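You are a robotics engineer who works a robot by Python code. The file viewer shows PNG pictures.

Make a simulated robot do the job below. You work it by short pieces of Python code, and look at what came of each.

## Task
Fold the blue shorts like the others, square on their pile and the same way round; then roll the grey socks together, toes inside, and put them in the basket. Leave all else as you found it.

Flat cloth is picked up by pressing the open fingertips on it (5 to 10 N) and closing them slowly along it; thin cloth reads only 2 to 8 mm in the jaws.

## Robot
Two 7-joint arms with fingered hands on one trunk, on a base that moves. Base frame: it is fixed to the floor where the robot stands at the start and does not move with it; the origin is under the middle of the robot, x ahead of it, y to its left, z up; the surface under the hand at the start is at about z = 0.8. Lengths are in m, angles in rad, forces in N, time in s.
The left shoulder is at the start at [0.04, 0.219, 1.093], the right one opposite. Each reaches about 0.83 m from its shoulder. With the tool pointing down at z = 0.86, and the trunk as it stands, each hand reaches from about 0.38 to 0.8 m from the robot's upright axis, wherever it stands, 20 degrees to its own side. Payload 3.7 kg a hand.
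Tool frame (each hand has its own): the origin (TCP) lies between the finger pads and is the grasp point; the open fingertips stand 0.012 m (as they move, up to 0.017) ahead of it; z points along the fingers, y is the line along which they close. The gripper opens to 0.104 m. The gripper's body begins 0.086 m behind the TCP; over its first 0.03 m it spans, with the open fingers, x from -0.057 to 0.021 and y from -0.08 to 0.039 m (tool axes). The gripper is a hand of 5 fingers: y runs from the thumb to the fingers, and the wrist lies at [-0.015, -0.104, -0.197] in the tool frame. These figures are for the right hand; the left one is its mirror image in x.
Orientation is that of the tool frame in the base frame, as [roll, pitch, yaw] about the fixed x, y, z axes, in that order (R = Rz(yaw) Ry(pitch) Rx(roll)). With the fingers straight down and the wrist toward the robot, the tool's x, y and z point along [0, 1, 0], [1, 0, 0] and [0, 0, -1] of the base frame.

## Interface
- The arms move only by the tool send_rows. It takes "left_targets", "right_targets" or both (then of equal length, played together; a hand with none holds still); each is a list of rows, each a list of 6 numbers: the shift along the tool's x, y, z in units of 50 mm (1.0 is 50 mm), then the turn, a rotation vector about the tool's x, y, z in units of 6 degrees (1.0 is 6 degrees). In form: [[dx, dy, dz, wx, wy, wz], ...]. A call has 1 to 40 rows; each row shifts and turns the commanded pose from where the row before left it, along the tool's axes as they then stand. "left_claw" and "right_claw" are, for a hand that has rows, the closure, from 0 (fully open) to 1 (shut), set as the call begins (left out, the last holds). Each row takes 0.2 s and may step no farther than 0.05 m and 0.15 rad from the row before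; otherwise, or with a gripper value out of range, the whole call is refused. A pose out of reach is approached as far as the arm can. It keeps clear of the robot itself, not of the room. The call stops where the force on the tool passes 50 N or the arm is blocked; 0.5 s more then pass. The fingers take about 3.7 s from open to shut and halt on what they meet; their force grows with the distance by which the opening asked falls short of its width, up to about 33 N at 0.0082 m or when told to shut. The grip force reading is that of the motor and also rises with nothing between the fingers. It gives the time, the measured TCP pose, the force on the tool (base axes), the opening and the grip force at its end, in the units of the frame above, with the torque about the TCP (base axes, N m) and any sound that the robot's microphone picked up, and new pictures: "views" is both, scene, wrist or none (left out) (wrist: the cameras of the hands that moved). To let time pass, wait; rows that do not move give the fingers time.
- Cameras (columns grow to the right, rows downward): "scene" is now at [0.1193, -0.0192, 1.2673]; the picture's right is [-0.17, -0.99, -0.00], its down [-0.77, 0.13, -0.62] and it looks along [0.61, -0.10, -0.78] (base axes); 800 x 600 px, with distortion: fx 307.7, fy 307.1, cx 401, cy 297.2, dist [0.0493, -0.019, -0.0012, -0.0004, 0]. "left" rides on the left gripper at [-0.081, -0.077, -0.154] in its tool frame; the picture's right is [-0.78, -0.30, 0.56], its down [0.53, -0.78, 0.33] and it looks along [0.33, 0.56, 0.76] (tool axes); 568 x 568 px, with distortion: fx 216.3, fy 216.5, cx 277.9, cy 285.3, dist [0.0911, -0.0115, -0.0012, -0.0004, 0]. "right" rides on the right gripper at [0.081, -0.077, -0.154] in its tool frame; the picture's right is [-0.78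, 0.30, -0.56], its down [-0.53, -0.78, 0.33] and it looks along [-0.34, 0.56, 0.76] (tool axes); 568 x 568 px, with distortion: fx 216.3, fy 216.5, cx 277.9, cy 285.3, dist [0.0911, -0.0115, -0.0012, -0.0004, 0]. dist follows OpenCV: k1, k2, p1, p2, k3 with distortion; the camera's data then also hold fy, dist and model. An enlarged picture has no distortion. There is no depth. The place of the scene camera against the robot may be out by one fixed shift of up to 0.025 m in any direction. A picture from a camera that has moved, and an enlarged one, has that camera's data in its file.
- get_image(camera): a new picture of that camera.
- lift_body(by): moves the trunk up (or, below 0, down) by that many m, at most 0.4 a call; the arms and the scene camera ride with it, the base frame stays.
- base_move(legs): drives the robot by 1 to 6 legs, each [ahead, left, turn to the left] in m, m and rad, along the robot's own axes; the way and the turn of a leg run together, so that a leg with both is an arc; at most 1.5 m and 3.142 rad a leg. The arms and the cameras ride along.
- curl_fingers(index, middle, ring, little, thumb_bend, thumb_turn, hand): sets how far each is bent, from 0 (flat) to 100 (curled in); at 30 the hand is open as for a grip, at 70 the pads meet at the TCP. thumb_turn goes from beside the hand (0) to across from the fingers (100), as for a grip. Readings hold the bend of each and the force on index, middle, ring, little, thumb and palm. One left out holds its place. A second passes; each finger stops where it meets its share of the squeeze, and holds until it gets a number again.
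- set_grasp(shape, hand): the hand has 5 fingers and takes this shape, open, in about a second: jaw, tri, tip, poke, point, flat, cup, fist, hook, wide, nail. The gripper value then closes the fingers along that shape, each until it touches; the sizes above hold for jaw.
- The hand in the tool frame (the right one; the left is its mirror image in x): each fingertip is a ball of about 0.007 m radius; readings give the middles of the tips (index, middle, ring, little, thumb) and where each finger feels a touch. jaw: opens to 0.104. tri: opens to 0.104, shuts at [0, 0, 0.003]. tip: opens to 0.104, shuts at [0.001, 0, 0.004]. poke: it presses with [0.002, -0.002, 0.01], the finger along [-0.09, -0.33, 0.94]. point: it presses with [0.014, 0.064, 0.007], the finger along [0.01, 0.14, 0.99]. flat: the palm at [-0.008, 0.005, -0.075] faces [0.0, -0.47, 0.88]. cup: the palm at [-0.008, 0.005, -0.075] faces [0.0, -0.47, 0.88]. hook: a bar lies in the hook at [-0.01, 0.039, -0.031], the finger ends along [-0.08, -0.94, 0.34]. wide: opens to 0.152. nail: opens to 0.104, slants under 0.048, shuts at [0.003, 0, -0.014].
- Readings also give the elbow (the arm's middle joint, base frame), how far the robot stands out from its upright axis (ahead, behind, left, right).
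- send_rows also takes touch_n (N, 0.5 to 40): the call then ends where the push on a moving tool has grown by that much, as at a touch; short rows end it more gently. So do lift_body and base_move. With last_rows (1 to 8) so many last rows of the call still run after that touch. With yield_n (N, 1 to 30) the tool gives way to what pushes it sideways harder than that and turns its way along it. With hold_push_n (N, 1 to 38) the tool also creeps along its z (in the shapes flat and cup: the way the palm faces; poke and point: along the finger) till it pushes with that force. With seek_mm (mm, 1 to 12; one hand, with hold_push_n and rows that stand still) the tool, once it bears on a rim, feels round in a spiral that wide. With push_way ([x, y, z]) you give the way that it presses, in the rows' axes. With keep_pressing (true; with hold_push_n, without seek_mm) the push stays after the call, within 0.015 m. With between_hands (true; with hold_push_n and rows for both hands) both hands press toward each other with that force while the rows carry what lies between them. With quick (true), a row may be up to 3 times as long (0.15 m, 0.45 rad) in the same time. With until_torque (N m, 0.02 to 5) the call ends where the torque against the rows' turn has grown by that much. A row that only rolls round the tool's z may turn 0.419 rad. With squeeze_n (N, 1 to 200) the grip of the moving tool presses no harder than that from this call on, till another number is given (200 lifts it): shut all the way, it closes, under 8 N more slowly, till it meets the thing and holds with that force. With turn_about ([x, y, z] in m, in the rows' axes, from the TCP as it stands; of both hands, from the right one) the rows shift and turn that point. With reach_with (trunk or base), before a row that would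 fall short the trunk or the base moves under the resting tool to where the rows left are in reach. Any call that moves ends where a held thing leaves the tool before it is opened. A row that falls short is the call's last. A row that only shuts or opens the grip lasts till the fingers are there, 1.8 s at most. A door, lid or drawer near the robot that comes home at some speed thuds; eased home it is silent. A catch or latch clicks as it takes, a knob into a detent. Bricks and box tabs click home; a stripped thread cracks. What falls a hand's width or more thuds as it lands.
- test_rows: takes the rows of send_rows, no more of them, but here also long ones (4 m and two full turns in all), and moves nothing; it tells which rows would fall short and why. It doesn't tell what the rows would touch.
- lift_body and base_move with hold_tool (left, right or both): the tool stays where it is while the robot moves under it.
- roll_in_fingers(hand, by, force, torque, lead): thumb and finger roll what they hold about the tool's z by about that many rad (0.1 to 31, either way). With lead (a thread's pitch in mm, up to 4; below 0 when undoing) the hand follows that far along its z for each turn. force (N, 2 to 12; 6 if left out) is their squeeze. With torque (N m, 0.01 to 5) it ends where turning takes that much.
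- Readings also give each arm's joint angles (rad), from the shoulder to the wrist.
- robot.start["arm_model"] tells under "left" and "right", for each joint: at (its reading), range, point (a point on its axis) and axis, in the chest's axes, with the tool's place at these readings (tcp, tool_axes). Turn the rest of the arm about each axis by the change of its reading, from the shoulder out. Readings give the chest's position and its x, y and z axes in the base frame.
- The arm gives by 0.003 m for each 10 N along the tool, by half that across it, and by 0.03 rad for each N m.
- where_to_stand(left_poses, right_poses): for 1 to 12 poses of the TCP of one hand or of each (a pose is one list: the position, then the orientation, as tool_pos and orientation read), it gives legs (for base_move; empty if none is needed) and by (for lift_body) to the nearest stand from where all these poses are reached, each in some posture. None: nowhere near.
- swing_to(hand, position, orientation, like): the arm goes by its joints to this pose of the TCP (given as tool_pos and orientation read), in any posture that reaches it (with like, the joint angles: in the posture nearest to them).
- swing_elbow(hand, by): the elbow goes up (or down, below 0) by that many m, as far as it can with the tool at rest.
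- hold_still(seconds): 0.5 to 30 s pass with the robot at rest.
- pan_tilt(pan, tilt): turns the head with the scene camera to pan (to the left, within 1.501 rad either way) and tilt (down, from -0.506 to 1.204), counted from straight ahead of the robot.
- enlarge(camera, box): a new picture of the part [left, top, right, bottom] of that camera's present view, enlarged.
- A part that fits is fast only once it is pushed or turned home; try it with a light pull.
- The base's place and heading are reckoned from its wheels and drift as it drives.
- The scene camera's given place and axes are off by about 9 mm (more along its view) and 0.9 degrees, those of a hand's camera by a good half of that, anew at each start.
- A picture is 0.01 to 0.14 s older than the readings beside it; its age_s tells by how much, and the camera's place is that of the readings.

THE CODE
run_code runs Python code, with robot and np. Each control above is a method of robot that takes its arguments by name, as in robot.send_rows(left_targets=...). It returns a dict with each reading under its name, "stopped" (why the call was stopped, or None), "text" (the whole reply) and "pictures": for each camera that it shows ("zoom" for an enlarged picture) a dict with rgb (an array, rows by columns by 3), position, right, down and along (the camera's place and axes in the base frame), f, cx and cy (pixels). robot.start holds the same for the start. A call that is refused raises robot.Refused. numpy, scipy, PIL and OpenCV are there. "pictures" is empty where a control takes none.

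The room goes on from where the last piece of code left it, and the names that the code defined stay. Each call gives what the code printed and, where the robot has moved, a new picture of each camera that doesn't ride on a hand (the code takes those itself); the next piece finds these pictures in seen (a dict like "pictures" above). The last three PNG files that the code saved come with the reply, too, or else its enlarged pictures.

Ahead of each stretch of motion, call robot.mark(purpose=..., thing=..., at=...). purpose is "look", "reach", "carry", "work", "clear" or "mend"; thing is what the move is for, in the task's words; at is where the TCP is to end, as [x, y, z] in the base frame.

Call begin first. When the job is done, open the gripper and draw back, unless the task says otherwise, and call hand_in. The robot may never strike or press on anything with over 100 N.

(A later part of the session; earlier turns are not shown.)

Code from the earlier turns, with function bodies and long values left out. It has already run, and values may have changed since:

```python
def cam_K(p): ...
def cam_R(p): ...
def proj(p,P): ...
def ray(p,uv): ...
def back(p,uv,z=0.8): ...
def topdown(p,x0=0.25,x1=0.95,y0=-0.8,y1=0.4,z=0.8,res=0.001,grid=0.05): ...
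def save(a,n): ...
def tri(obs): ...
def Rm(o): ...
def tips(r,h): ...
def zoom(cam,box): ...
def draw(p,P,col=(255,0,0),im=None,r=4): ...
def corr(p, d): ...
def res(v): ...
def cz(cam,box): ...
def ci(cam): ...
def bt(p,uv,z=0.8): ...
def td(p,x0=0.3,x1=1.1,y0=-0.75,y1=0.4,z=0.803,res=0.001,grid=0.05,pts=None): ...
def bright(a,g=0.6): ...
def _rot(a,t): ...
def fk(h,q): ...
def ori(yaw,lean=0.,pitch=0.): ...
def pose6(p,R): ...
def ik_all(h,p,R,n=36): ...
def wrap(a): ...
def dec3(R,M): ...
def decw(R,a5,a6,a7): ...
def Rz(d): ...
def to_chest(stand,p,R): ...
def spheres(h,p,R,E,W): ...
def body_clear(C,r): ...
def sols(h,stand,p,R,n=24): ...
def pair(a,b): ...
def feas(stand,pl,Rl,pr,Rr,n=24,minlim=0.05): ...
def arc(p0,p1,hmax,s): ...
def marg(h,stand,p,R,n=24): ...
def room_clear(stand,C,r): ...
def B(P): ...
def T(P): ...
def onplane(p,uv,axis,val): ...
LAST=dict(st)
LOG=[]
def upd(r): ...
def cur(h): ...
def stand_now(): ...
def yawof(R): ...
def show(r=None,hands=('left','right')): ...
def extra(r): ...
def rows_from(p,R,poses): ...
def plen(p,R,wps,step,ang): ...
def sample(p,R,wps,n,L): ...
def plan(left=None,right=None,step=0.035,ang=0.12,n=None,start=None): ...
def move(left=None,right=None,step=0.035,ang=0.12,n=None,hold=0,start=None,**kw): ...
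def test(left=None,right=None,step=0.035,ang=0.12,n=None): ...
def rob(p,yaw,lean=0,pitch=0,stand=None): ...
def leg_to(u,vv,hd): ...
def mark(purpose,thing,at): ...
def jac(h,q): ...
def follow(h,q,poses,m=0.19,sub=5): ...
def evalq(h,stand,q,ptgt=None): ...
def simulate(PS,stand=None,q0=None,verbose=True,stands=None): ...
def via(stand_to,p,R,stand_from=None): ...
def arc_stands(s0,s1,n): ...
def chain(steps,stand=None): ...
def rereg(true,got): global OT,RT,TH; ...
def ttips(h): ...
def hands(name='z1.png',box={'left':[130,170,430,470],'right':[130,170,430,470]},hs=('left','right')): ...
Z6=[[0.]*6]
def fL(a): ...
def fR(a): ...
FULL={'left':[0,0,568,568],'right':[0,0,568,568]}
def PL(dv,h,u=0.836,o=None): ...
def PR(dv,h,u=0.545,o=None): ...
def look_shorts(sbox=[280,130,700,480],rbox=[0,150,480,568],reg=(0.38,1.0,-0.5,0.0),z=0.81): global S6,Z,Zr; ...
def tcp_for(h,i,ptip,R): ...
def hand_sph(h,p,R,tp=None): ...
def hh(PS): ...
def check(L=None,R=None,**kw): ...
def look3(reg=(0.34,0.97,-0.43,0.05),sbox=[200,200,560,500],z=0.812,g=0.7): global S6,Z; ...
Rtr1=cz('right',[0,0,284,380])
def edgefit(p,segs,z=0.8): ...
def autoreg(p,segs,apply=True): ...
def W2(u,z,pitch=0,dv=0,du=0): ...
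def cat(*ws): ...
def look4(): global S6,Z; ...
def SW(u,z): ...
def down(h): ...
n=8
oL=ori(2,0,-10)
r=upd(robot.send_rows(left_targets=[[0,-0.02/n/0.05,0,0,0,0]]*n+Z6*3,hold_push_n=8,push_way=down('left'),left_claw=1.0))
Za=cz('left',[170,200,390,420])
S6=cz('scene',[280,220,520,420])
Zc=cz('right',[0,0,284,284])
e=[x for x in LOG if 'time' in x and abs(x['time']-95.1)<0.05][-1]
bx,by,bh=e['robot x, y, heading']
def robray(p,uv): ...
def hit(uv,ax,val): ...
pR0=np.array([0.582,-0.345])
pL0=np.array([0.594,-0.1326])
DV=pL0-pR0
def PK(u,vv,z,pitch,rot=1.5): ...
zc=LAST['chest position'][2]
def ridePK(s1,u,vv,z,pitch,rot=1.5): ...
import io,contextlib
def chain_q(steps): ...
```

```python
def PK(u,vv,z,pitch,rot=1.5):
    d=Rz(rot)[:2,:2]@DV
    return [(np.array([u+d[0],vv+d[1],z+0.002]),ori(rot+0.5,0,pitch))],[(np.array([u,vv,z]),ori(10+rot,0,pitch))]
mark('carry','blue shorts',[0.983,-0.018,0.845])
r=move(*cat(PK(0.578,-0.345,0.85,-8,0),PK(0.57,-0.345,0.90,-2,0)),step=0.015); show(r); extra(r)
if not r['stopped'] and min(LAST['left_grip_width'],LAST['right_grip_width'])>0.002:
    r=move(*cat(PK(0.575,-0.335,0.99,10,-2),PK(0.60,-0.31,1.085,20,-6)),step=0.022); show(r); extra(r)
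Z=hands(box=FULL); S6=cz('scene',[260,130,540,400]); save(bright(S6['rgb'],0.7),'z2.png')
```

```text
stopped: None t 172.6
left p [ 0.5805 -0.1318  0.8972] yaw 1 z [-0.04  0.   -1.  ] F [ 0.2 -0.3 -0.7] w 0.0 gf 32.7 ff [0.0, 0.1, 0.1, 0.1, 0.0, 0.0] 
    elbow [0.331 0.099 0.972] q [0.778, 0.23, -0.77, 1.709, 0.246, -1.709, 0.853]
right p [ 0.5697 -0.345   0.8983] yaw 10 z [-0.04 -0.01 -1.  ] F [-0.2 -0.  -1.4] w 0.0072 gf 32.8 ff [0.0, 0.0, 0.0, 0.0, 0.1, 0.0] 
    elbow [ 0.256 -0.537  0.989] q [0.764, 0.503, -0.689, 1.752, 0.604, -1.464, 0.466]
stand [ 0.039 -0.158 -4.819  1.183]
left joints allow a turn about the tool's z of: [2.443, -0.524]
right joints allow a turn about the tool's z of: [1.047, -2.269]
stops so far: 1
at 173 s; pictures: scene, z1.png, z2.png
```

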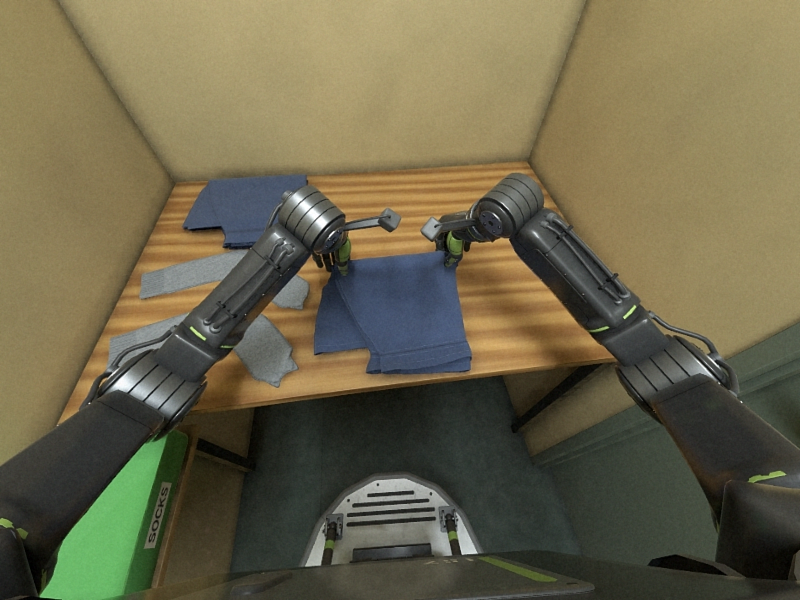

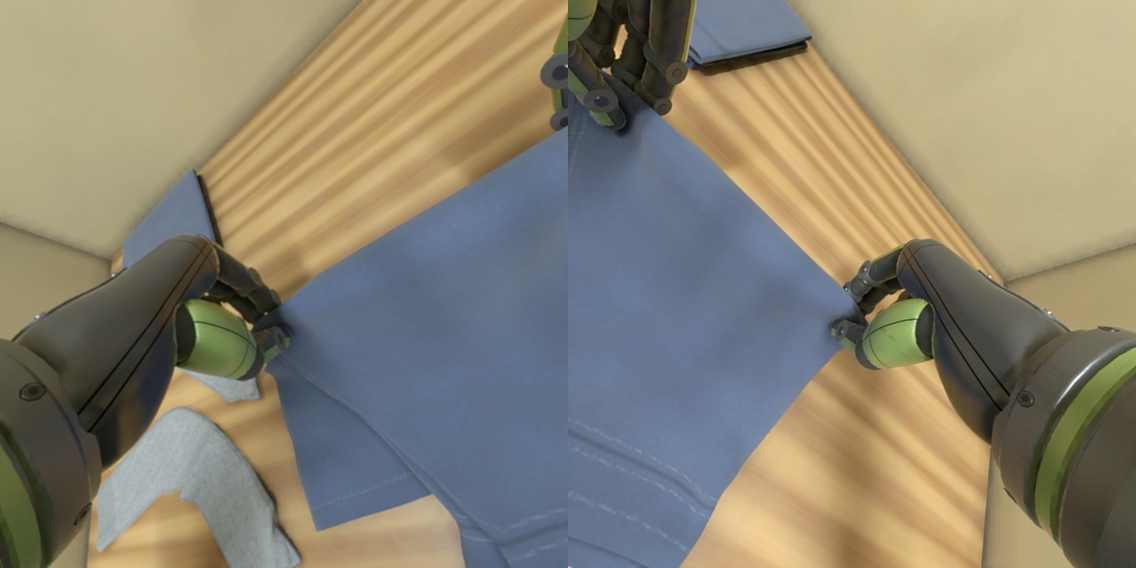

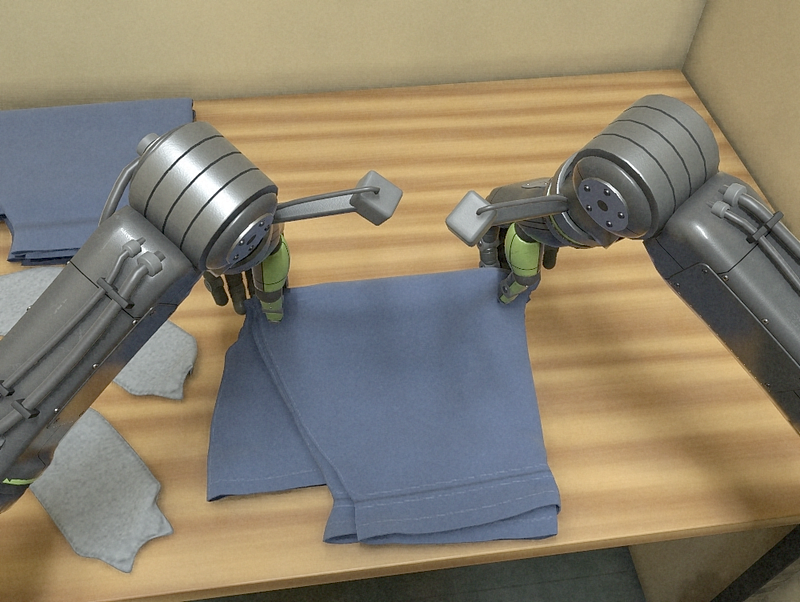

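```python
print(LAST['left_fingertips'],LAST['right_fingertips'])
Za=cz('left',[225,260,345,380]); Zc=cz('right',[0,30,140,170]); save(bright(np.hstack([Za['rgb'],Zc['rgb']]),0.55),'z3.png')
r=move(*cat(PK(0.575,-0.335,0.99,6,-2),PK(0.60,-0.31,1.085,16,-6)),step=0.02); show(r); extra(r)
print(LAST['left_fingertips'],LAST['right_fingertips'])
Z=hands(box=FULL); S6=cz('scene',[260,130,540,400]); save(bright(S6['rgb'],0.7),'z2.png')
```

```text
[[-0.0061, 0.0103, 0.0049], [0.0126, 0.0091, 0.0059], [0.0277, 0.0005, 0.0004], [0.0437, 0.0017, -0.0123], [-0.0007, -0.0086, 0.0025]] [[0.0077, 0.0163, 0.0026], [-0.0078, 0.0122, 0.0048], [-0.0279, 0.0077, -0.0003], [-0.0427, 0.0097, -0.012], [0.0032, -0.0029, 0.0012]]
stopped: None t 176.1
left p [ 0.6341 -0.0997  1.0871] yaw -5 z [ 0.28 -0.03 -0.96] F [-0.1 -0.4 -1. ] w 0.0 gf 32.8 ff [0.0, 0.0, 0.0, 0.1, 0.0, 0.1] 
    elbow [0.378 0.119 1.046] q [1.056, 0.3, -0.632, 1.82, 0.332, -1.726, 0.677]
right p [ 0.6006 -0.31    1.0849] yaw 4 z [ 0.27  0.02 -0.96] F [ 0.1 -0.2 -2. ] w 0.0068 gf 32.9 ff [0.1, 0.0, 0.0, 0.0, 0.0, 0.0] 
    elbow [ 0.316 -0.509  1.048] q [1.047, 0.389, -0.634, 1.885, 0.49, -1.662, 0.623]
stand [ 0.039 -0.158 -4.819  1.183]
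left joints allow a turn about the tool's z of: [2.618, -0.524]
right joints allow a turn about the tool's z of: [0.698, -3.316]
stops so far: 1
[[-0.0061, 0.0103, 0.0049], [0.0128, 0.0078, 0.0062], [0.0277, 0.0005, 0.0004], [0.0437, 0.0017, -0.0123], [-0.0007, -0.0086, 0.0025]] [[0.0078, 0.0162, 0.0042], [-0.0071, 0.0133, 0.006], [-0.0279, 0.0077, -0.0003], [-0.0428, 0.009, -0.0124], [0.0033, -0.002, 0.001]]
at 176 s; pictures: scene, z3.png, z1.png, z2.png
```

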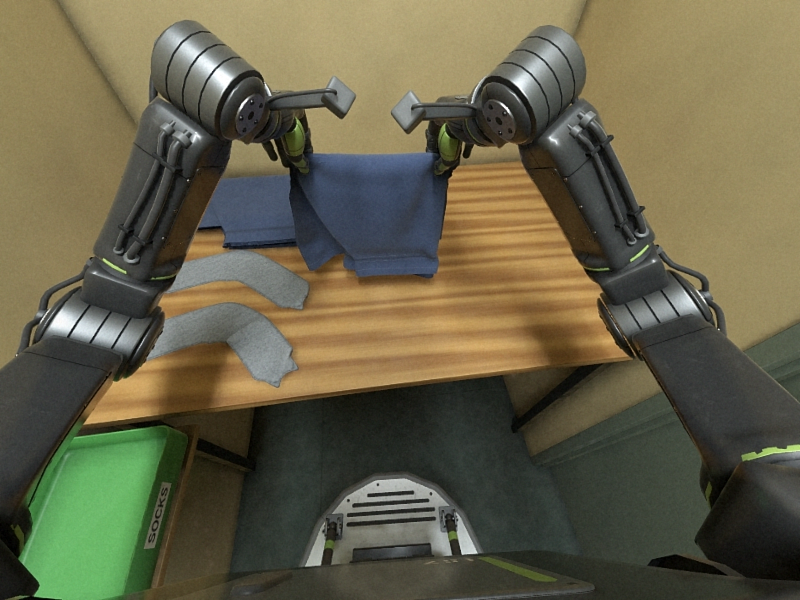

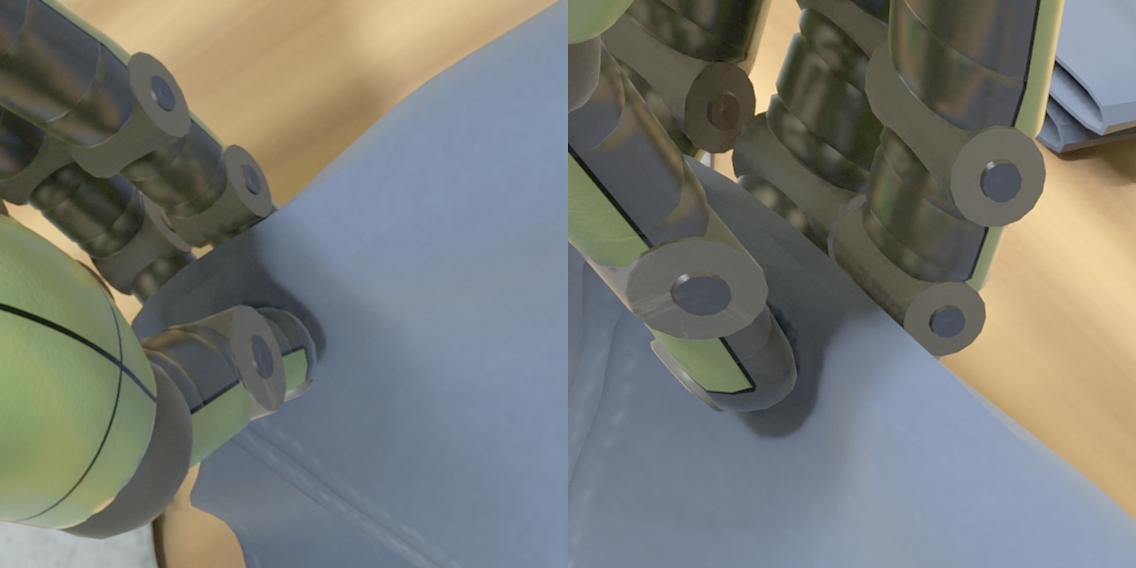

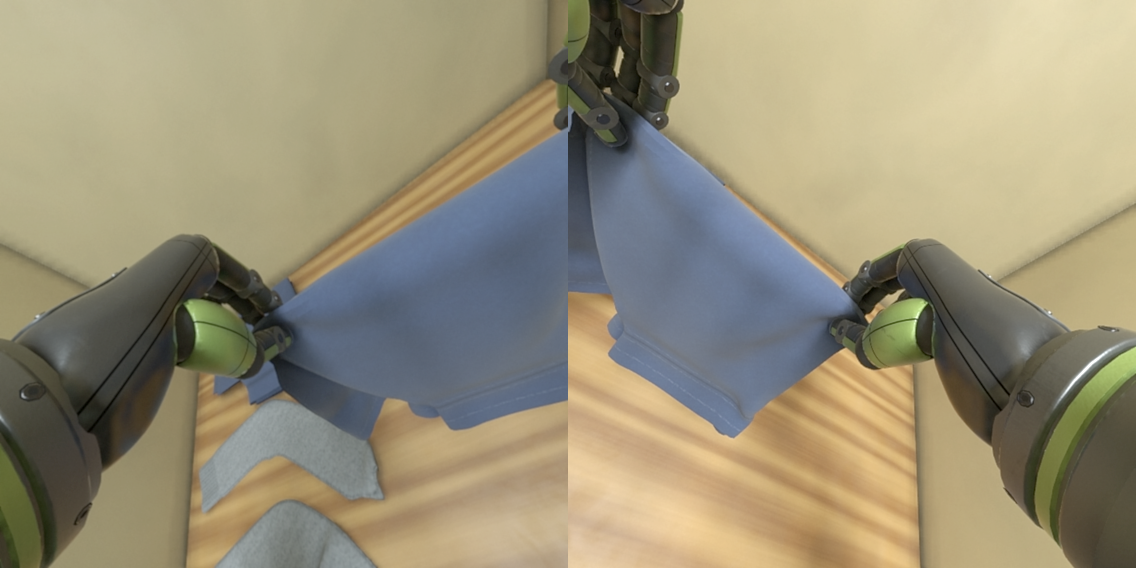

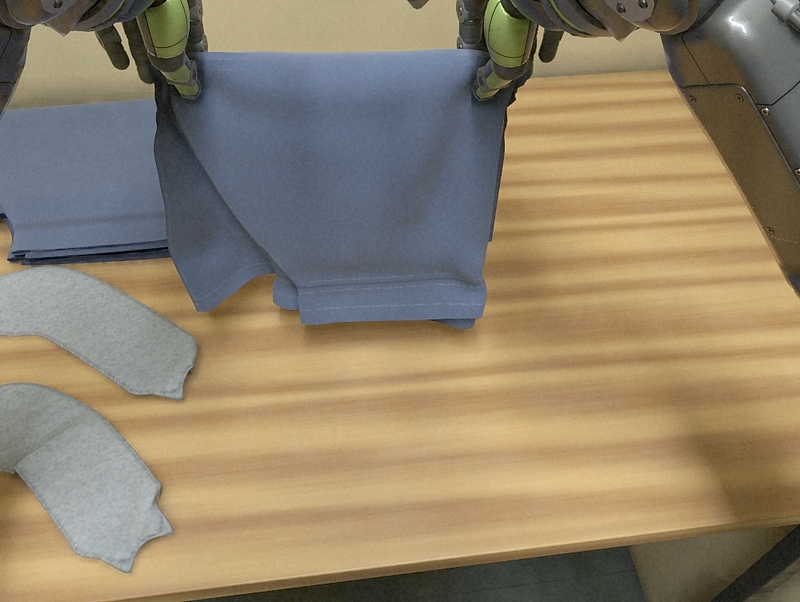

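```python
def ttri(obs):
    X,e=tri(obs); return T(X).round(4),e
print('waist L corner',ttri([(S6,(303,323)),(Z[1],(609-568,355)),(Z[0],(447,429))]))
print('waist R corner',ttri([(S6,(486,316)),(Z[1],(736-568,435))]))
print('hem corner',ttri([(S6,(201,311)),(Z[0],(366,440))]))
s1=(0.16,-0.195,14,zc); s2=(0.30,-0.18,12,zc)
print(chain_q([('ride',s1),('move',*PK(0.745,-0.02,1.08,20)),('move',*PK(0.87,-0.02,0.965,20)),('hold',s2),('move',*PK(0.983,-0.018,0.845,20))]))
r=upd(robot.base_move(legs=[leg_to(*s1[:3])])); show(r); extra(r)
S9=ci('scene'); save(td(S9),'td.png')
```

```text
waist L corner (array([ 0.5805, -0.1542,  0.866 ]), [0.0023, 0.0037, 0.005])
waist R corner (array([ 0.5573, -0.3207,  0.88  ]), [0.0017, 0.0017])
hem corner (array([ 0.6014, -0.0636,  0.8746]), [0.0005, 0.0005])
{'Lroom': [0.115, 0.056, 0.068, 0.043, 0.041], 'Rroom': [0.155, 0.176, 0.157, 0.129, 0.044], 'body': 0.067, 'lim': 0.3, 'err': 0.0, 'q4': (np.float64(0.72), np.float64(0.82))}
stopped: None t 180.8
left p [0.6993 0.0572 1.0875] yaw 14 z [ 0.27  0.06 -0.96] F [-0.3 -0.4 -1. ] w 0.0 gf 33.4 ff [0.1, 0.1, 0.0, 0.1, 0.1, 0.1] 
    elbow [0.386 0.18  1.046] q [1.058, 0.3, -0.63, 1.824, 0.332, -1.73, 0.677]
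right p [ 0.7376 -0.1523  1.0852] yaw 23 z [ 0.25  0.11 -0.96] F [ 0.1  0.5 -2.3] w 0.0068 gf 33.0 ff [0.0, 0.0, 0.0, 0.1, 0.0, 0.0] 
    elbow [ 0.534 -0.433  1.048] q [1.049, 0.389, -0.632, 1.887, 0.49, -1.662, 0.623]
stand [ 0.153 -0.193 14.375  1.182]
stops so far: 1
at 181 s; pictures: scene, td.png
```

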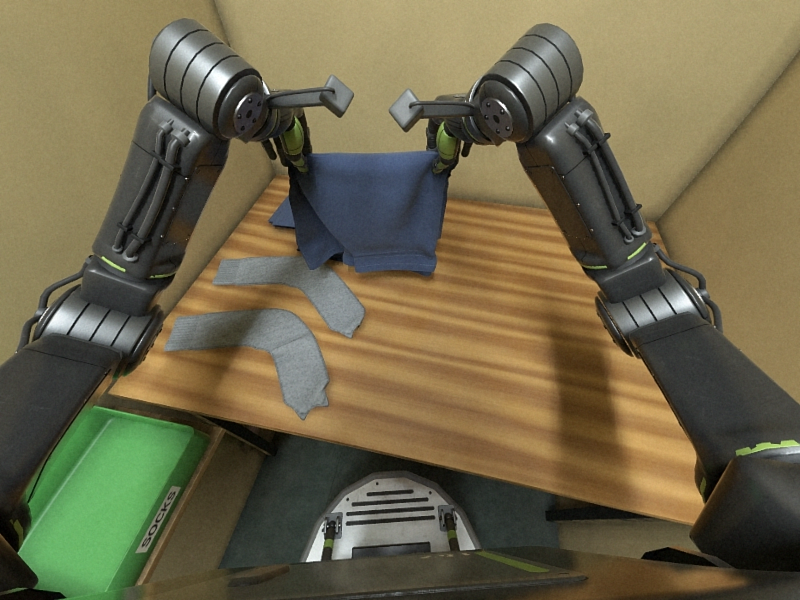

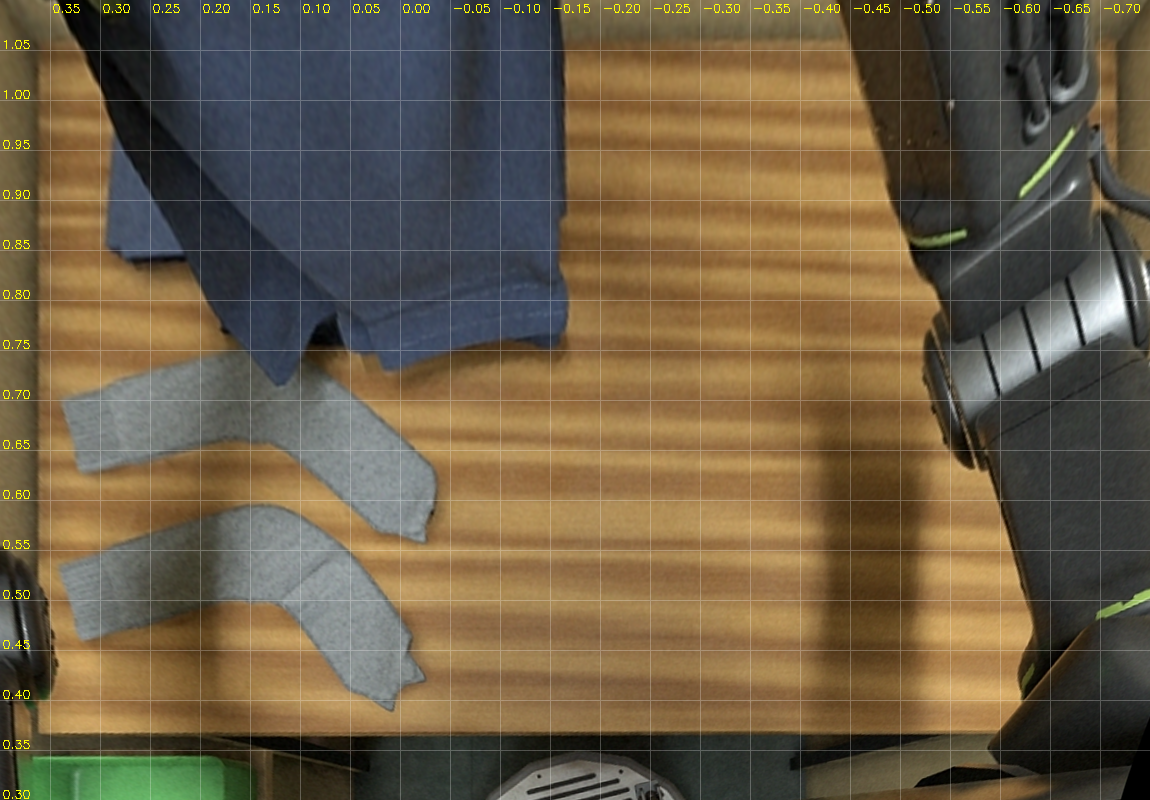

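```python
autoreg(S9,[(0,0.362,-0.55,0.1),(0,1.063,-0.42,-0.2),(1,-0.727,0.99,1.03),(1,0.357,0.6,1.0)])
c,q=chain([('move',*PK(0.765,-0.018,1.078,20))])
rows,PS=plan(*PK(0.765,-0.018,1.078,20),step=0.02); N=len(rows['left_targets']); k=int(N*0.6)
r=upd(robot.send_rows(**{a:b[:k] for a,b in rows.items()})); show(r,('left',))
if T(LAST['left_elbow'])[1]<0.232:
    r=upd(robot.send_rows(**{a:b[k:] for a,b in rows.items()})); show(r); extra(r)
Z=hands(box=FULL); S6=cz('scene',[180,120,480,345]); save(bright(S6['rgb'],0.7),'z2.png')
save(bright(np.hstack([td(p_,0.65,1.08,-0.1,0.36,z=0.827,res=0.001) for p_ in (S6,Z[0],Z[1])]),0.7),'z3.png')
```

```text
slopes [-0.33 -0.56 -0.   -0.  ] th -0.27 du [-0.0028 -0.0014] dv [-0.0054 -0.0078]
TH -8.485260163935187 OT [0.0007 0.0001 0.    ] res 1.1102230246251565e-16
move
  sim left  room 0.070 body 0.130 lim 0.41 err 0.000 E [0.36  0.22  1.069] q [ 1.11  0.46 -0.48  1.33  0.67 -1.21  0.14]
  sim right room 0.178 body 0.093 lim 0.37 err 0.000 E [ 0.528 -0.307  1.08 ] q [ 1.2  -0.01 -0.86  1.38  0.12 -1.56  0.87]
  sim pair 0.015
stopped: None t 185.4
left p [0.7392 0.1304 1.083 ] yaw 7 z [ 0.31  0.03 -0.95] F [ 0.2 -0.2 -1.1] w 0.0 gf 33.0 ff [0.0, 0.1, 0.0, 0.0, 0.0, 0.0] 
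    elbow [0.364 0.209 1.051] q [1.045, 0.421, -0.524, 1.628, 0.496, -1.44, 0.426]
stand [ 0.151 -0.197 14.1    1.183]
stopped: None t 186.8
left p [0.7713 0.1949 1.0798] yaw 2 z [ 0.34  0.01 -0.94] F [-0.1 -0.4 -1. ] w 0.0 gf 32.7 ff [0.1, 0.0, 0.0, 0.0, 0.1, 0.0] 
    elbow [0.36  0.223 1.065] q [1.086, 0.469, -0.463, 1.381, 0.661, -1.234, 0.157]
right p [ 0.7644 -0.0182  1.0783] yaw 12 z [ 0.34  0.06 -0.94] F [ 0.4  0.1 -2.1] w 0.0068 gf 33.4 ff [0.0, 0.0, 0.1, 0.0, 0.1, 0.1] 
    elbow [ 0.537 -0.315  1.085] q [1.216, 0.021, -0.901, 1.433, 0.157, -1.583, 0.906]
stand [ 0.151 -0.197 14.1    1.182]
left joints allow a turn about the tool's z of: [1.222, -1.92]
right joints allow a turn about the tool's z of: [1.222, -1.92]
stops so far: 1
at 187 s; pictures: scene, z1.png, z2.png, z3.png
```

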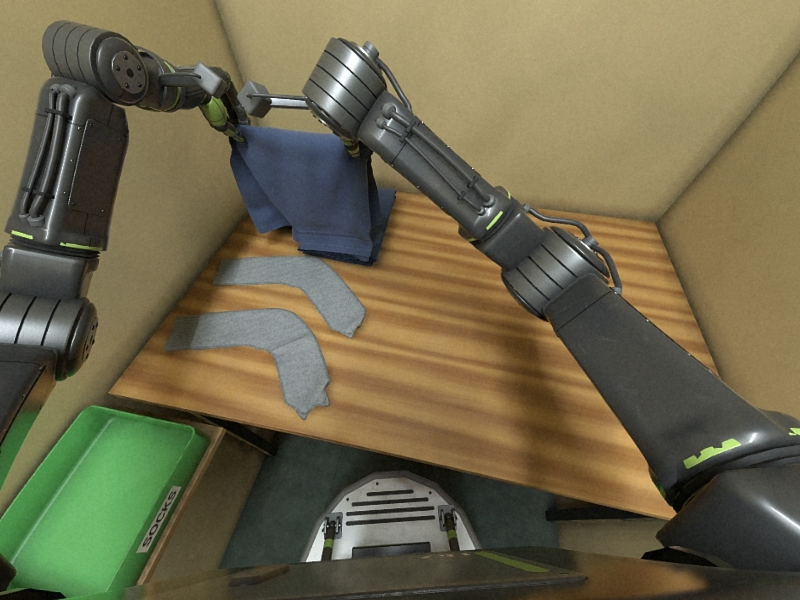

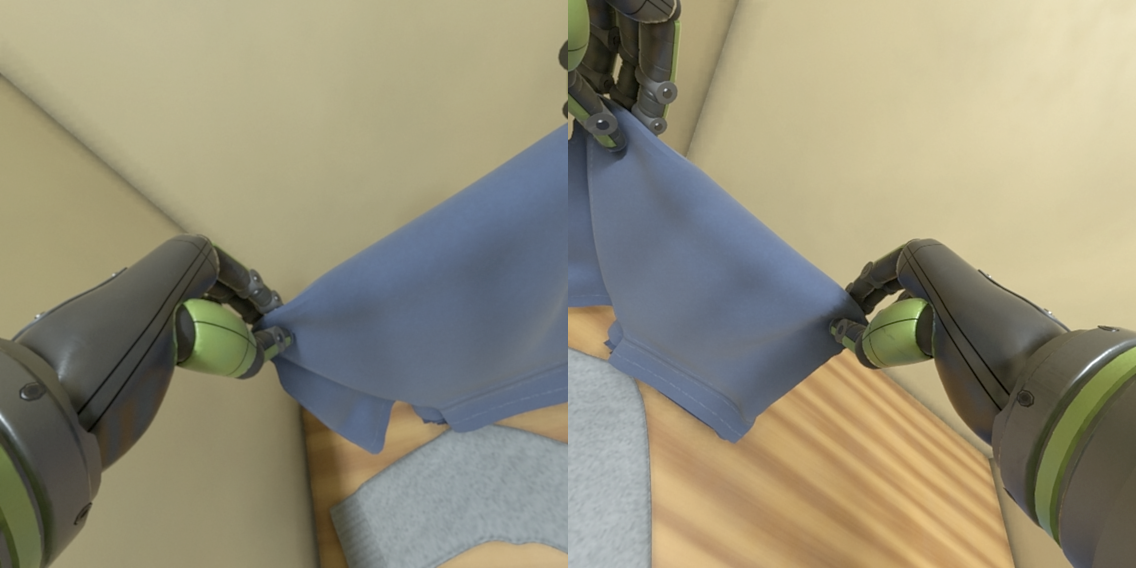

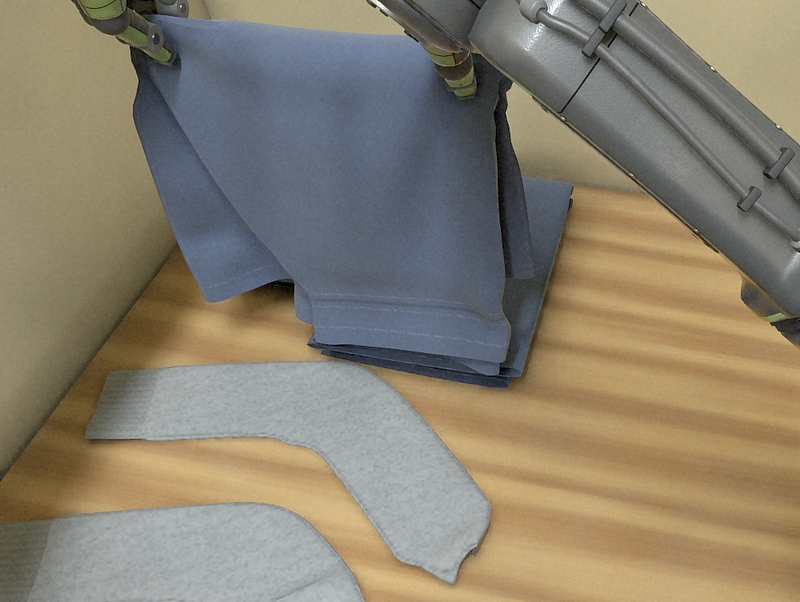

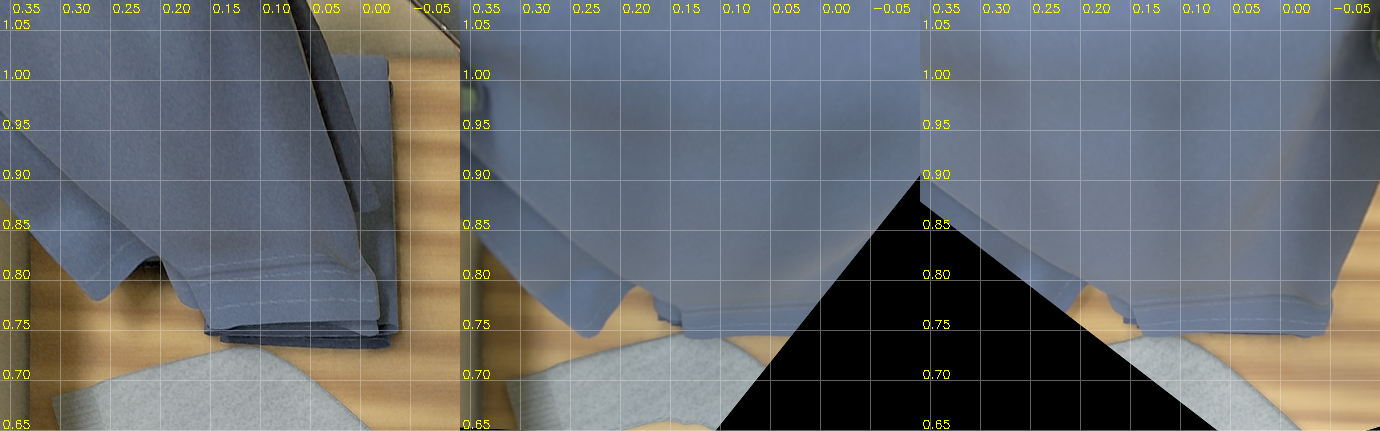

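```python
print('waist L corner',ttri([(S6,(315,343)),(Z[1],(612-568,362)),(Z[0],(453,431))]),'waist R',ttri([(S6,(505,360)),(Z[1],(740-568,441))]))
W=cat(PK(0.792,-0.017,1.052,20),PK(0.838,-0.017,1.015,19),PK(0.88,-0.017,0.976,18))
c,q=chain([('move',*W),('hold',s2),('move',*PK(0.985,-0.017,0.845,15))])
r=move(*W,step=0.015); show(r); extra(r)
def look5(sbox=[200,140,440,320]):
    global Z,S6
    Z=hands(box=FULL); S6=cz('scene',sbox); save(bright(S6['rgb'],0.7),'z2.png')
    save(bright(np.hstack([td(p_,0.68,1.08,-0.1,0.36,z=0.832,res=0.001) for p_ in (S6,Z[0],Z[1])]),0.7),'z3.png')
look5()
```

```text
waist L corner (array([0.7399, 0.1349, 0.8414]), [0.0062, 0.0066, 0.0017]) waist R (array([ 0.7323, -0.0354,  0.868 ]), [0.0052, 0.0052])
move
  sim left  room 0.082 body 0.114 lim 0.46 err 0.008 E [0.439 0.114 1.161] q [ 1.45  0.06 -0.51  0.1   0.81 -0.61 -0.38]
  sim right room 0.146 body 0.086 lim 0.28 err 0.000 E [ 0.522 -0.273  1.104] q [ 1.27 -0.12 -0.9   0.65  0.18 -0.97  0.81]
  sim pair 0.008
hold
  sim left  room -0.342 body 0.050 lim 0.00 err 1.439 E [0.217 0.188 0.909] q [ 2.96  2.57  1.85  0.03  1.65 -1.86 -3.  ]
  sim right room 0.146 body 0.083 lim 0.32 err 0.000 E [ 0.651 -0.326  1.023] q [ 1.01  0.05 -0.99  1.51  0.06 -1.5   0.99]
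  sim pair 0.288
move
  sim left  room -0.045 body 0.130 lim 0.00 err 1.407 E [0.02  0.146 1.052] q [ 2.07  2.57  1.43  0.03  1.46 -1.11 -3.  ]
  sim right room 0.040 body 0.070 lim 0.30 err 0.000 E [ 0.644 -0.279  1.035] q [ 1.04 -0.1  -1.    0.72  0.08 -0.88  0.96]
  sim pair 0.388
stopped: None t 192.0
left p [0.8878 0.1954 0.9783] yaw 2 z [ 0.31  0.01 -0.95] F [ 0.4 -0.  -0.5] w 0.0 gf 33.0 ff [0.1, 0.0, 0.1, 0.1, 0.0, 0.1] 
    elbow [0.441 0.121 1.153] q [1.407, 0.073, -0.307, 0.185, 0.623, -0.656, -0.384]
right p [ 0.8802 -0.0165  0.9753] yaw 12 z [ 0.3   0.07 -0.95] F [ 0.2 -0.4 -1.4] w 0.0068 gf 33.4 ff [0.1, 0.1, 0.0, 0.0, 0.0, 0.0] 
    elbow [ 0.537 -0.293  1.113] q [1.314, -0.037, -1.127, 0.749, 0.342, -0.995, 0.932]
stand [ 0.151 -0.197 14.1    1.185]
left joints allow a turn about the tool's z of: [0.0, 0.0]
right joints allow a turn about the tool's z of: [0.349, -0.873]
stops so far: 1
at 192 s; pictures: scene, z1.png, z2.png, z3.png
```

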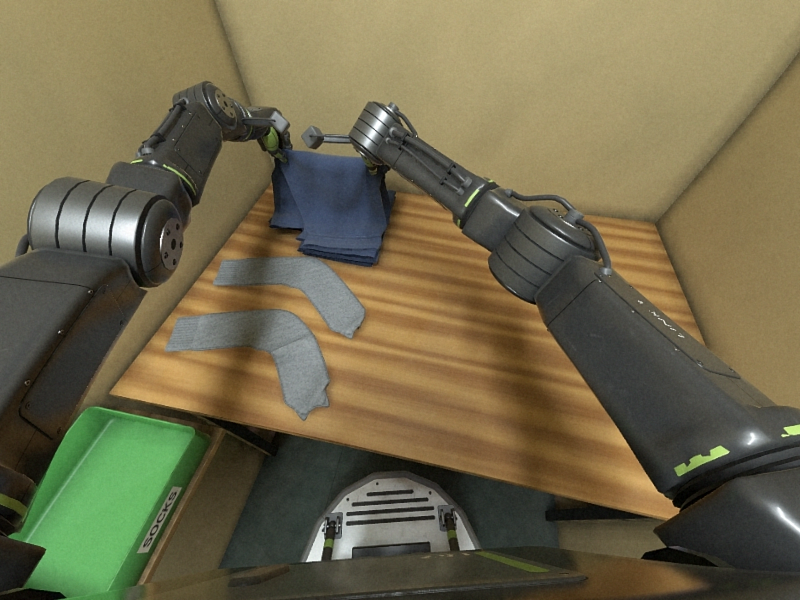

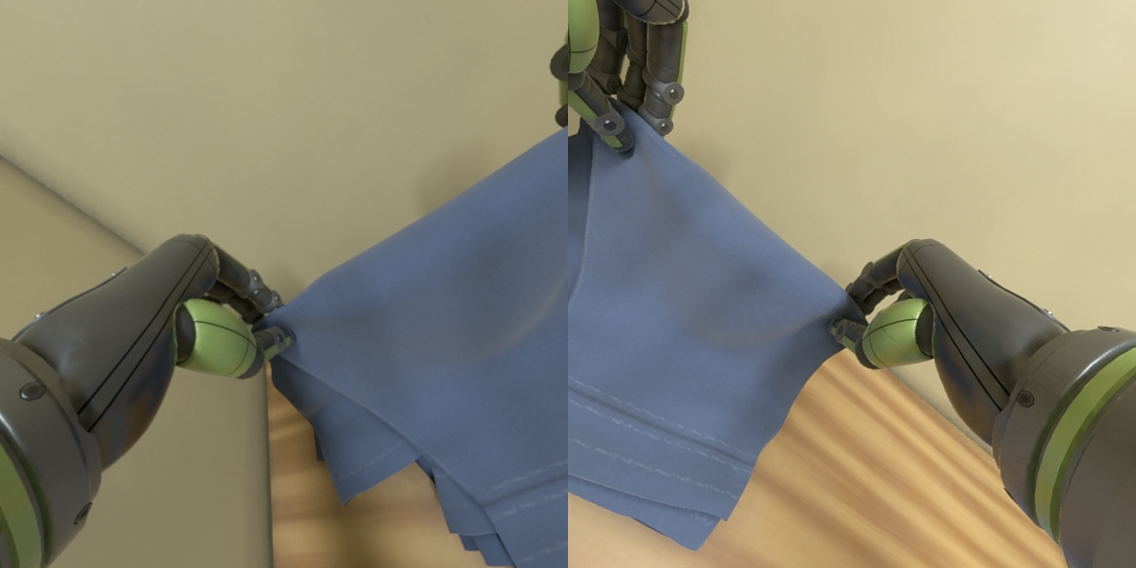

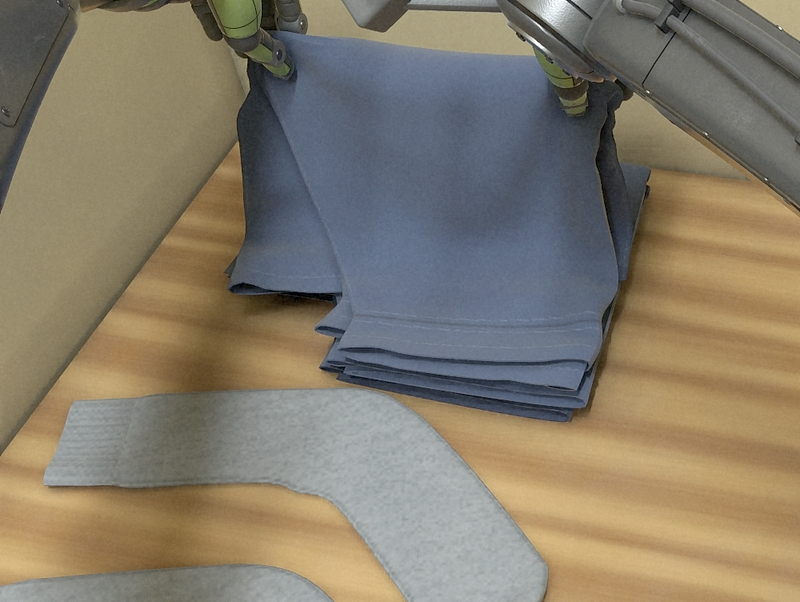

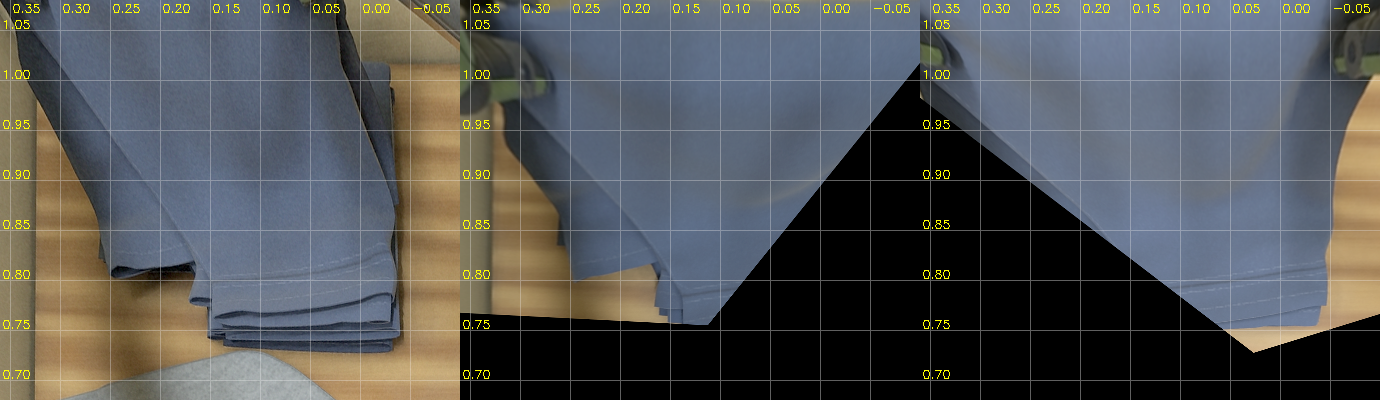

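```python
s2=(0.30,-0.175,11,zc)
c,q=chain([('hold',s2),('move',*PK(0.985,-0.017,0.845,15))])
r=upd(robot.base_move(legs=[leg_to(0.225,-0.187,12.6)],hold_tool='both')); show(r); extra(r)
c,q=chain([('hold',s2),('move',*PK(0.985,-0.017,0.845,15))])
```

```text
hold
  sim left  room 0.075 body 0.118 lim 0.51 err 0.000 E [0.477 0.215 0.98 ] q [ 0.74  0.43 -0.25  1.56  0.5  -1.22  0.1 ]
  sim right room 0.146 body 0.094 lim 0.36 err 0.000 E [ 0.671 -0.344  1.061] q [ 1.15  0.12 -1.19  1.51  0.23 -1.46  1.16]
  sim pair 0.017
move
  sim left  room 0.037 body 0.108 lim 0.60 err 0.000 E [0.55  0.155 1.024] q [ 0.98  0.2  -0.35  0.65  0.53 -0.69 -0.18]
  sim right room 0.040 body 0.077 lim 0.32 err 0.000 E [ 0.652 -0.284  1.052] q [ 1.12 -0.08 -1.23  0.71  0.24 -0.86  1.07]
  sim pair 0.015
stopped: None t 193.4
left p [0.8875 0.1958 0.9786] yaw 2 z [ 0.31  0.01 -0.95] F [ 0.1  0.3 -0.3] w 0.0 gf 33.3 ff [0.0, 0.0, 0.1, 0.0, 0.0, 0.0] 
    elbow [0.445 0.115 1.179] q [1.492, 0.047, -0.234, 0.002, 0.628, -0.583, -0.485]
right p [ 0.8788 -0.0161  0.9756] yaw 12 z [ 0.3   0.07 -0.95] F [ 0.3 -0.4 -1.7] w 0.0068 gf 33.4 ff [0.0, 0.1, 0.0, 0.0, 0.1, 0.0] 
    elbow [ 0.539 -0.296  1.112] q [1.311, -0.03, -1.127, 0.771, 0.34, -1.007, 0.937]
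stand [ 0.151 -0.198 14.272  1.184]
stops so far: 1
cut short: leg 1
hold
  sim left  room -0.407 body -0.041 lim 0.00 err 1.196 E [0.21  0.354 1.151] q [ 2.97  1.69 -0.1   0.03  0.8   2.01  3.  ]
  sim right room 0.148 body 0.095 lim 0.37 err 0.000 E [ 0.67  -0.344  1.061] q [ 1.15  0.12 -1.19  1.51  0.23 -1.46  1.16]
  sim pair 0.309
move
  sim left  room -0.329 body 0.022 lim 0.00 err 1.039 E [0.481 0.304 1.229] q [ 1.8   0.8  -1.96  1.23 -1.45  1.11  2.73]
  sim right room 0.040 body 0.077 lim 0.32 err 0.000 E [ 0.652 -0.284  1.052] q [ 1.12 -0.08 -1.23  0.71  0.24 -0.86  1.07]
  sim pair 0.165
at 193 s; pictures: scene
```

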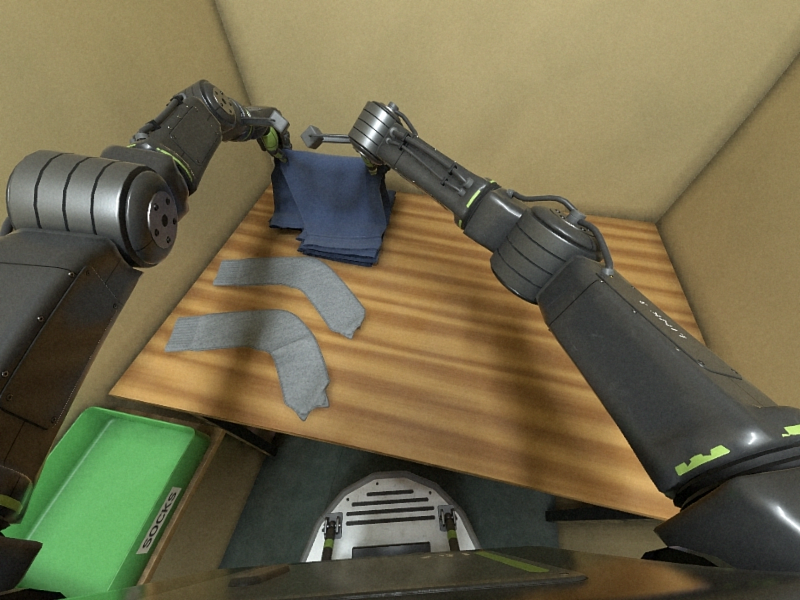

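```python
W=PK(0.878,-0.017,0.974,30)
tt=test(*W,step=0.015,ang=0.05)
for x in sols('left',stand_now(),*W[0][0],n=36):
    if abs(x['q'][2]+0.3)<0.4: print(x['q'].round(2),x['E'].round(3),round(x['room'],3))
```

```text
5 rows: every row is in reach
left fingertips at the last pose, as now bent (base frame): [[0.912, 0.056, 0.976], [0.912, 0.075, 0.975], [0.905, 0.091, 0.977], [0.902, 0.106, 0.988], [0.895, 0.063, 0.971]]
right fingertips at the last pose, as now bent (base frame): [[0.883, -0.141, 0.979], [0.88, -0.155, 0.975], [0.875, -0.174, 0.978], [0.871, -0.188, 0.989], [0.865, -0.143, 0.972]]
[ 1.14  0.07 -0.02  0.59  0.47 -0.61 -0.46] [0.415 0.118 1.069] 0.11
[ 1.14  0.12 -0.19  0.59  0.57 -0.58 -0.38] [0.412 0.13  1.071] 0.11
[ 1.15  0.16 -0.36  0.59  0.67 -0.55 -0.3 ] [0.409 0.141 1.075] 0.11
[ 1.18  0.21 -0.53  0.59  0.77 -0.52 -0.22] [0.407 0.151 1.08 ] 0.11
at 194 s; pictures: scene
```

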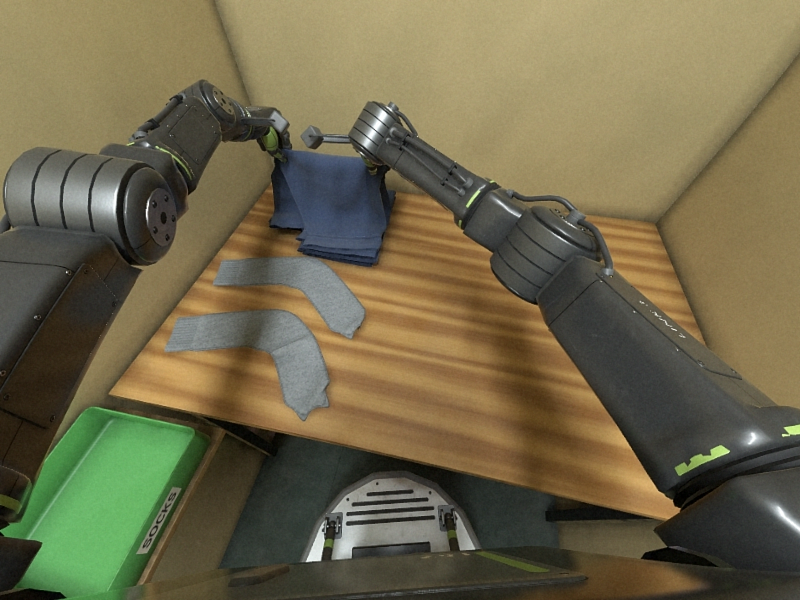

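```python
W=PK(0.878,-0.017,0.974,32)
mark('mend','blue shorts',W[0][0][0])
r=move(W[0],None,step=0.015,ang=0.05); show(r); extra(r)
if LAST['left_joint angles'][3]>0.4:
    mark('carry','blue shorts',[0.985,-0.017,0.845])
    c,q=chain([('hold',s2),('move',*PK(0.985,-0.017,0.845,18))])
    r=upd(robot.base_move(legs=[leg_to(0.235,-0.186,12.6)],hold_tool='both')); show(r); extra(r)
    c,q=chain([('hold',s2),('move',*PK(0.985,-0.017,0.845,18))])
```

```text
stopped: None t 196.0
left p [0.8811 0.1943 0.977 ] yaw 2 z [ 0.53  0.02 -0.85] F [ 0.1  0.3 -0.5] w 0.0 gf 32.8 ff [0.0, 0.0, 0.0, 0.0, 0.1, 0.0] 
    elbow [0.402 0.136 1.04 ] q [1.031, 0.14, -0.183, 0.799, 0.52, -0.628, -0.293]
right p [ 0.8787 -0.0158  0.9756] yaw 12 z [ 0.3   0.07 -0.95] F [-0.3 -0.8 -1.6] w 0.0068 gf 32.9 ff [0.0, 0.0, 0.0, 0.1, 0.1, 0.1] 
    elbow [ 0.538 -0.295  1.112] q [1.311, -0.031, -1.127, 0.77, 0.34, -1.005, 0.937]
stand [ 0.151 -0.198 14.272  1.184]
left joints allow a turn about the tool's z of: [0.349, -1.222]
stops so far: 1
hold
  sim left  room 0.055 body 0.094 lim 0.55 err 0.000 E [0.442 0.175 0.93 ] q [ 0.52  0.31 -0.05  1.71  0.42 -1.   -0.04]
  sim right room 0.148 body 0.094 lim 0.36 err 0.000 E [ 0.67  -0.344  1.061] q [ 1.15  0.12 -1.19  1.51  0.23 -1.46  1.16]
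  sim pair 0.017
move
  sim left  room 0.038 body 0.092 lim 0.56 err 0.000 E [0.544 0.145 1.008] q [ 0.92  0.16 -0.19  0.71  0.45 -0.67 -0.25]
  sim right room 0.041 body 0.078 lim 0.35 err 0.000 E [ 0.652 -0.291  1.046] q [ 1.1  -0.05 -1.25  0.76  0.16 -0.85  1.14]
  sim pair 0.013
stopped: None t 198.6
left p [0.8797 0.1973 0.9771] yaw 2 z [ 0.53  0.02 -0.85] F [ 0.1  0.1 -1. ] w 0.0 gf 33.3 ff [0.1, 0.1, 0.0, 0.0, 0.0, 0.0] 
    elbow [0.423 0.162 0.963] q [0.703, 0.25, -0.12, 1.415, 0.419, -0.89, -0.103]
right p [ 0.8783 -0.0135  0.9759] yaw 12 z [ 0.3   0.07 -0.95] F [ 0.3 -0.3 -1.6] w 0.0068 gf 33.0 ff [0.1, 0.0, 0.1, 0.0, 0.1, 0.1] 
    elbow [ 0.619 -0.333  1.074] q [1.189, 0.094, -1.143, 1.283, 0.251, -1.306, 1.075]
stand [ 0.242 -0.181 12.668  1.184]
stops so far: 1
hold
  sim left  room 0.056 body 0.095 lim 0.65 err 0.000 E [0.441 0.177 0.931] q [ 0.52  0.32 -0.05  1.71  0.42 -1.   -0.04]
  sim right room 0.148 body 0.099 lim 0.50 err 0.000 E [ 0.669 -0.341  1.058] q [ 1.14  0.11 -1.17  1.51  0.22 -1.46  1.14]
  sim pair 0.018
move
  sim left  room 0.038 body 0.093 lim 0.56 err 0.000 E [0.543 0.145 1.008] q [ 0.92  0.16 -0.19  0.71  0.45 -0.67 -0.25]
  sim right room 0.041 body 0.077 lim 0.34 err 0.000 E [ 0.65  -0.291  1.044] q [ 1.09 -0.06 -1.23  0.76  0.14 -0.86  1.13]
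  sim pair 0.013
at 199 s; pictures: scene
```

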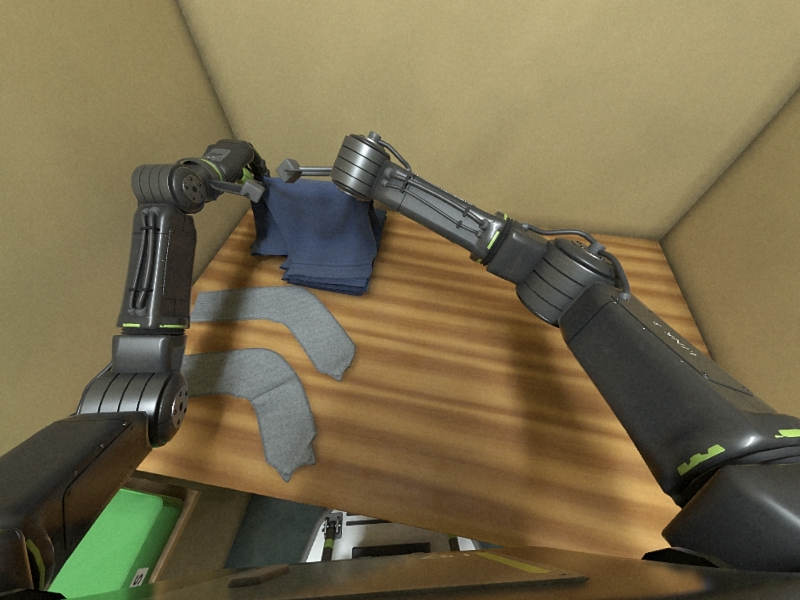

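```python
s2=(0.305,-0.165,10.5,zc)
r=upd(robot.base_move(legs=[leg_to(*s2[:3])],hold_tool='both')); show(r); extra(r)
S9=ci('scene'); autoreg(S9,[(0,0.362,-0.45,0.1),(0,1.063,-0.68,-0.35),(1,-0.727,0.8,1.03),(1,0.357,0.9,1.0)],apply=False)
S6=cz('scene',[200,150,440,330]); save(bright(td(S6,0.68,1.08,-0.1,0.36,z=0.827,res=0.0007),0.7),'z3.png')
for pt in (10,14,18): print(pt,chain_q([('move',*cat(PK(0.935,-0.017,0.915,20),PK(0.988,-0.017,0.85,pt)))]))
```

```text
stopped: None t 201.2
left p [0.8769 0.1985 0.977 ] yaw 2 z [ 0.52  0.02 -0.85] F [ 0.  -0.1 -0.9] w 0.0 gf 33.2 ff [0.0, 0.0, 0.1, 0.0, 0.1, 0.0] 
    elbow [0.438 0.183 0.929] q [0.492, 0.319, -0.045, 1.759, 0.403, -1.023, -0.016]
right p [ 0.8761 -0.013   0.9754] yaw 12 z [ 0.3   0.07 -0.95] F [ 0.3 -0.4 -1.3] w 0.0068 gf 33.1 ff [0.0, 0.1, 0.1, 0.0, 0.0, 0.0] 
    elbow [ 0.667 -0.34   1.054] q [1.121, 0.119, -1.162, 1.548, 0.204, -1.484, 1.133]
stand [ 0.296 -0.166 10.491  1.185]
stops so far: 1
slopes [-3.51  0.   -0.31 -3.25] th -2.74 du [-0.      0.0194] dv [0.0122 0.0104]
10 {'Lroom': [0.032], 'Rroom': [0.035], 'body': 0.076, 'lim': 0.27, 'err': 0.0, 'q4': (np.float64(0.46), np.float64(0.55))}
14 {'Lroom': [0.034], 'Rroom': [0.037], 'body': 0.077, 'lim': 0.31, 'err': 0.0, 'q4': (np.float64(0.6), np.float64(0.66))}
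18 {'Lroom': [0.035], 'Rroom': [0.038], 'body': 0.078, 'lim': 0.35, 'err': 0.0, 'q4': (np.float64(0.7), np.float64(0.74))}
at 201 s; pictures: scene, z3.png
```

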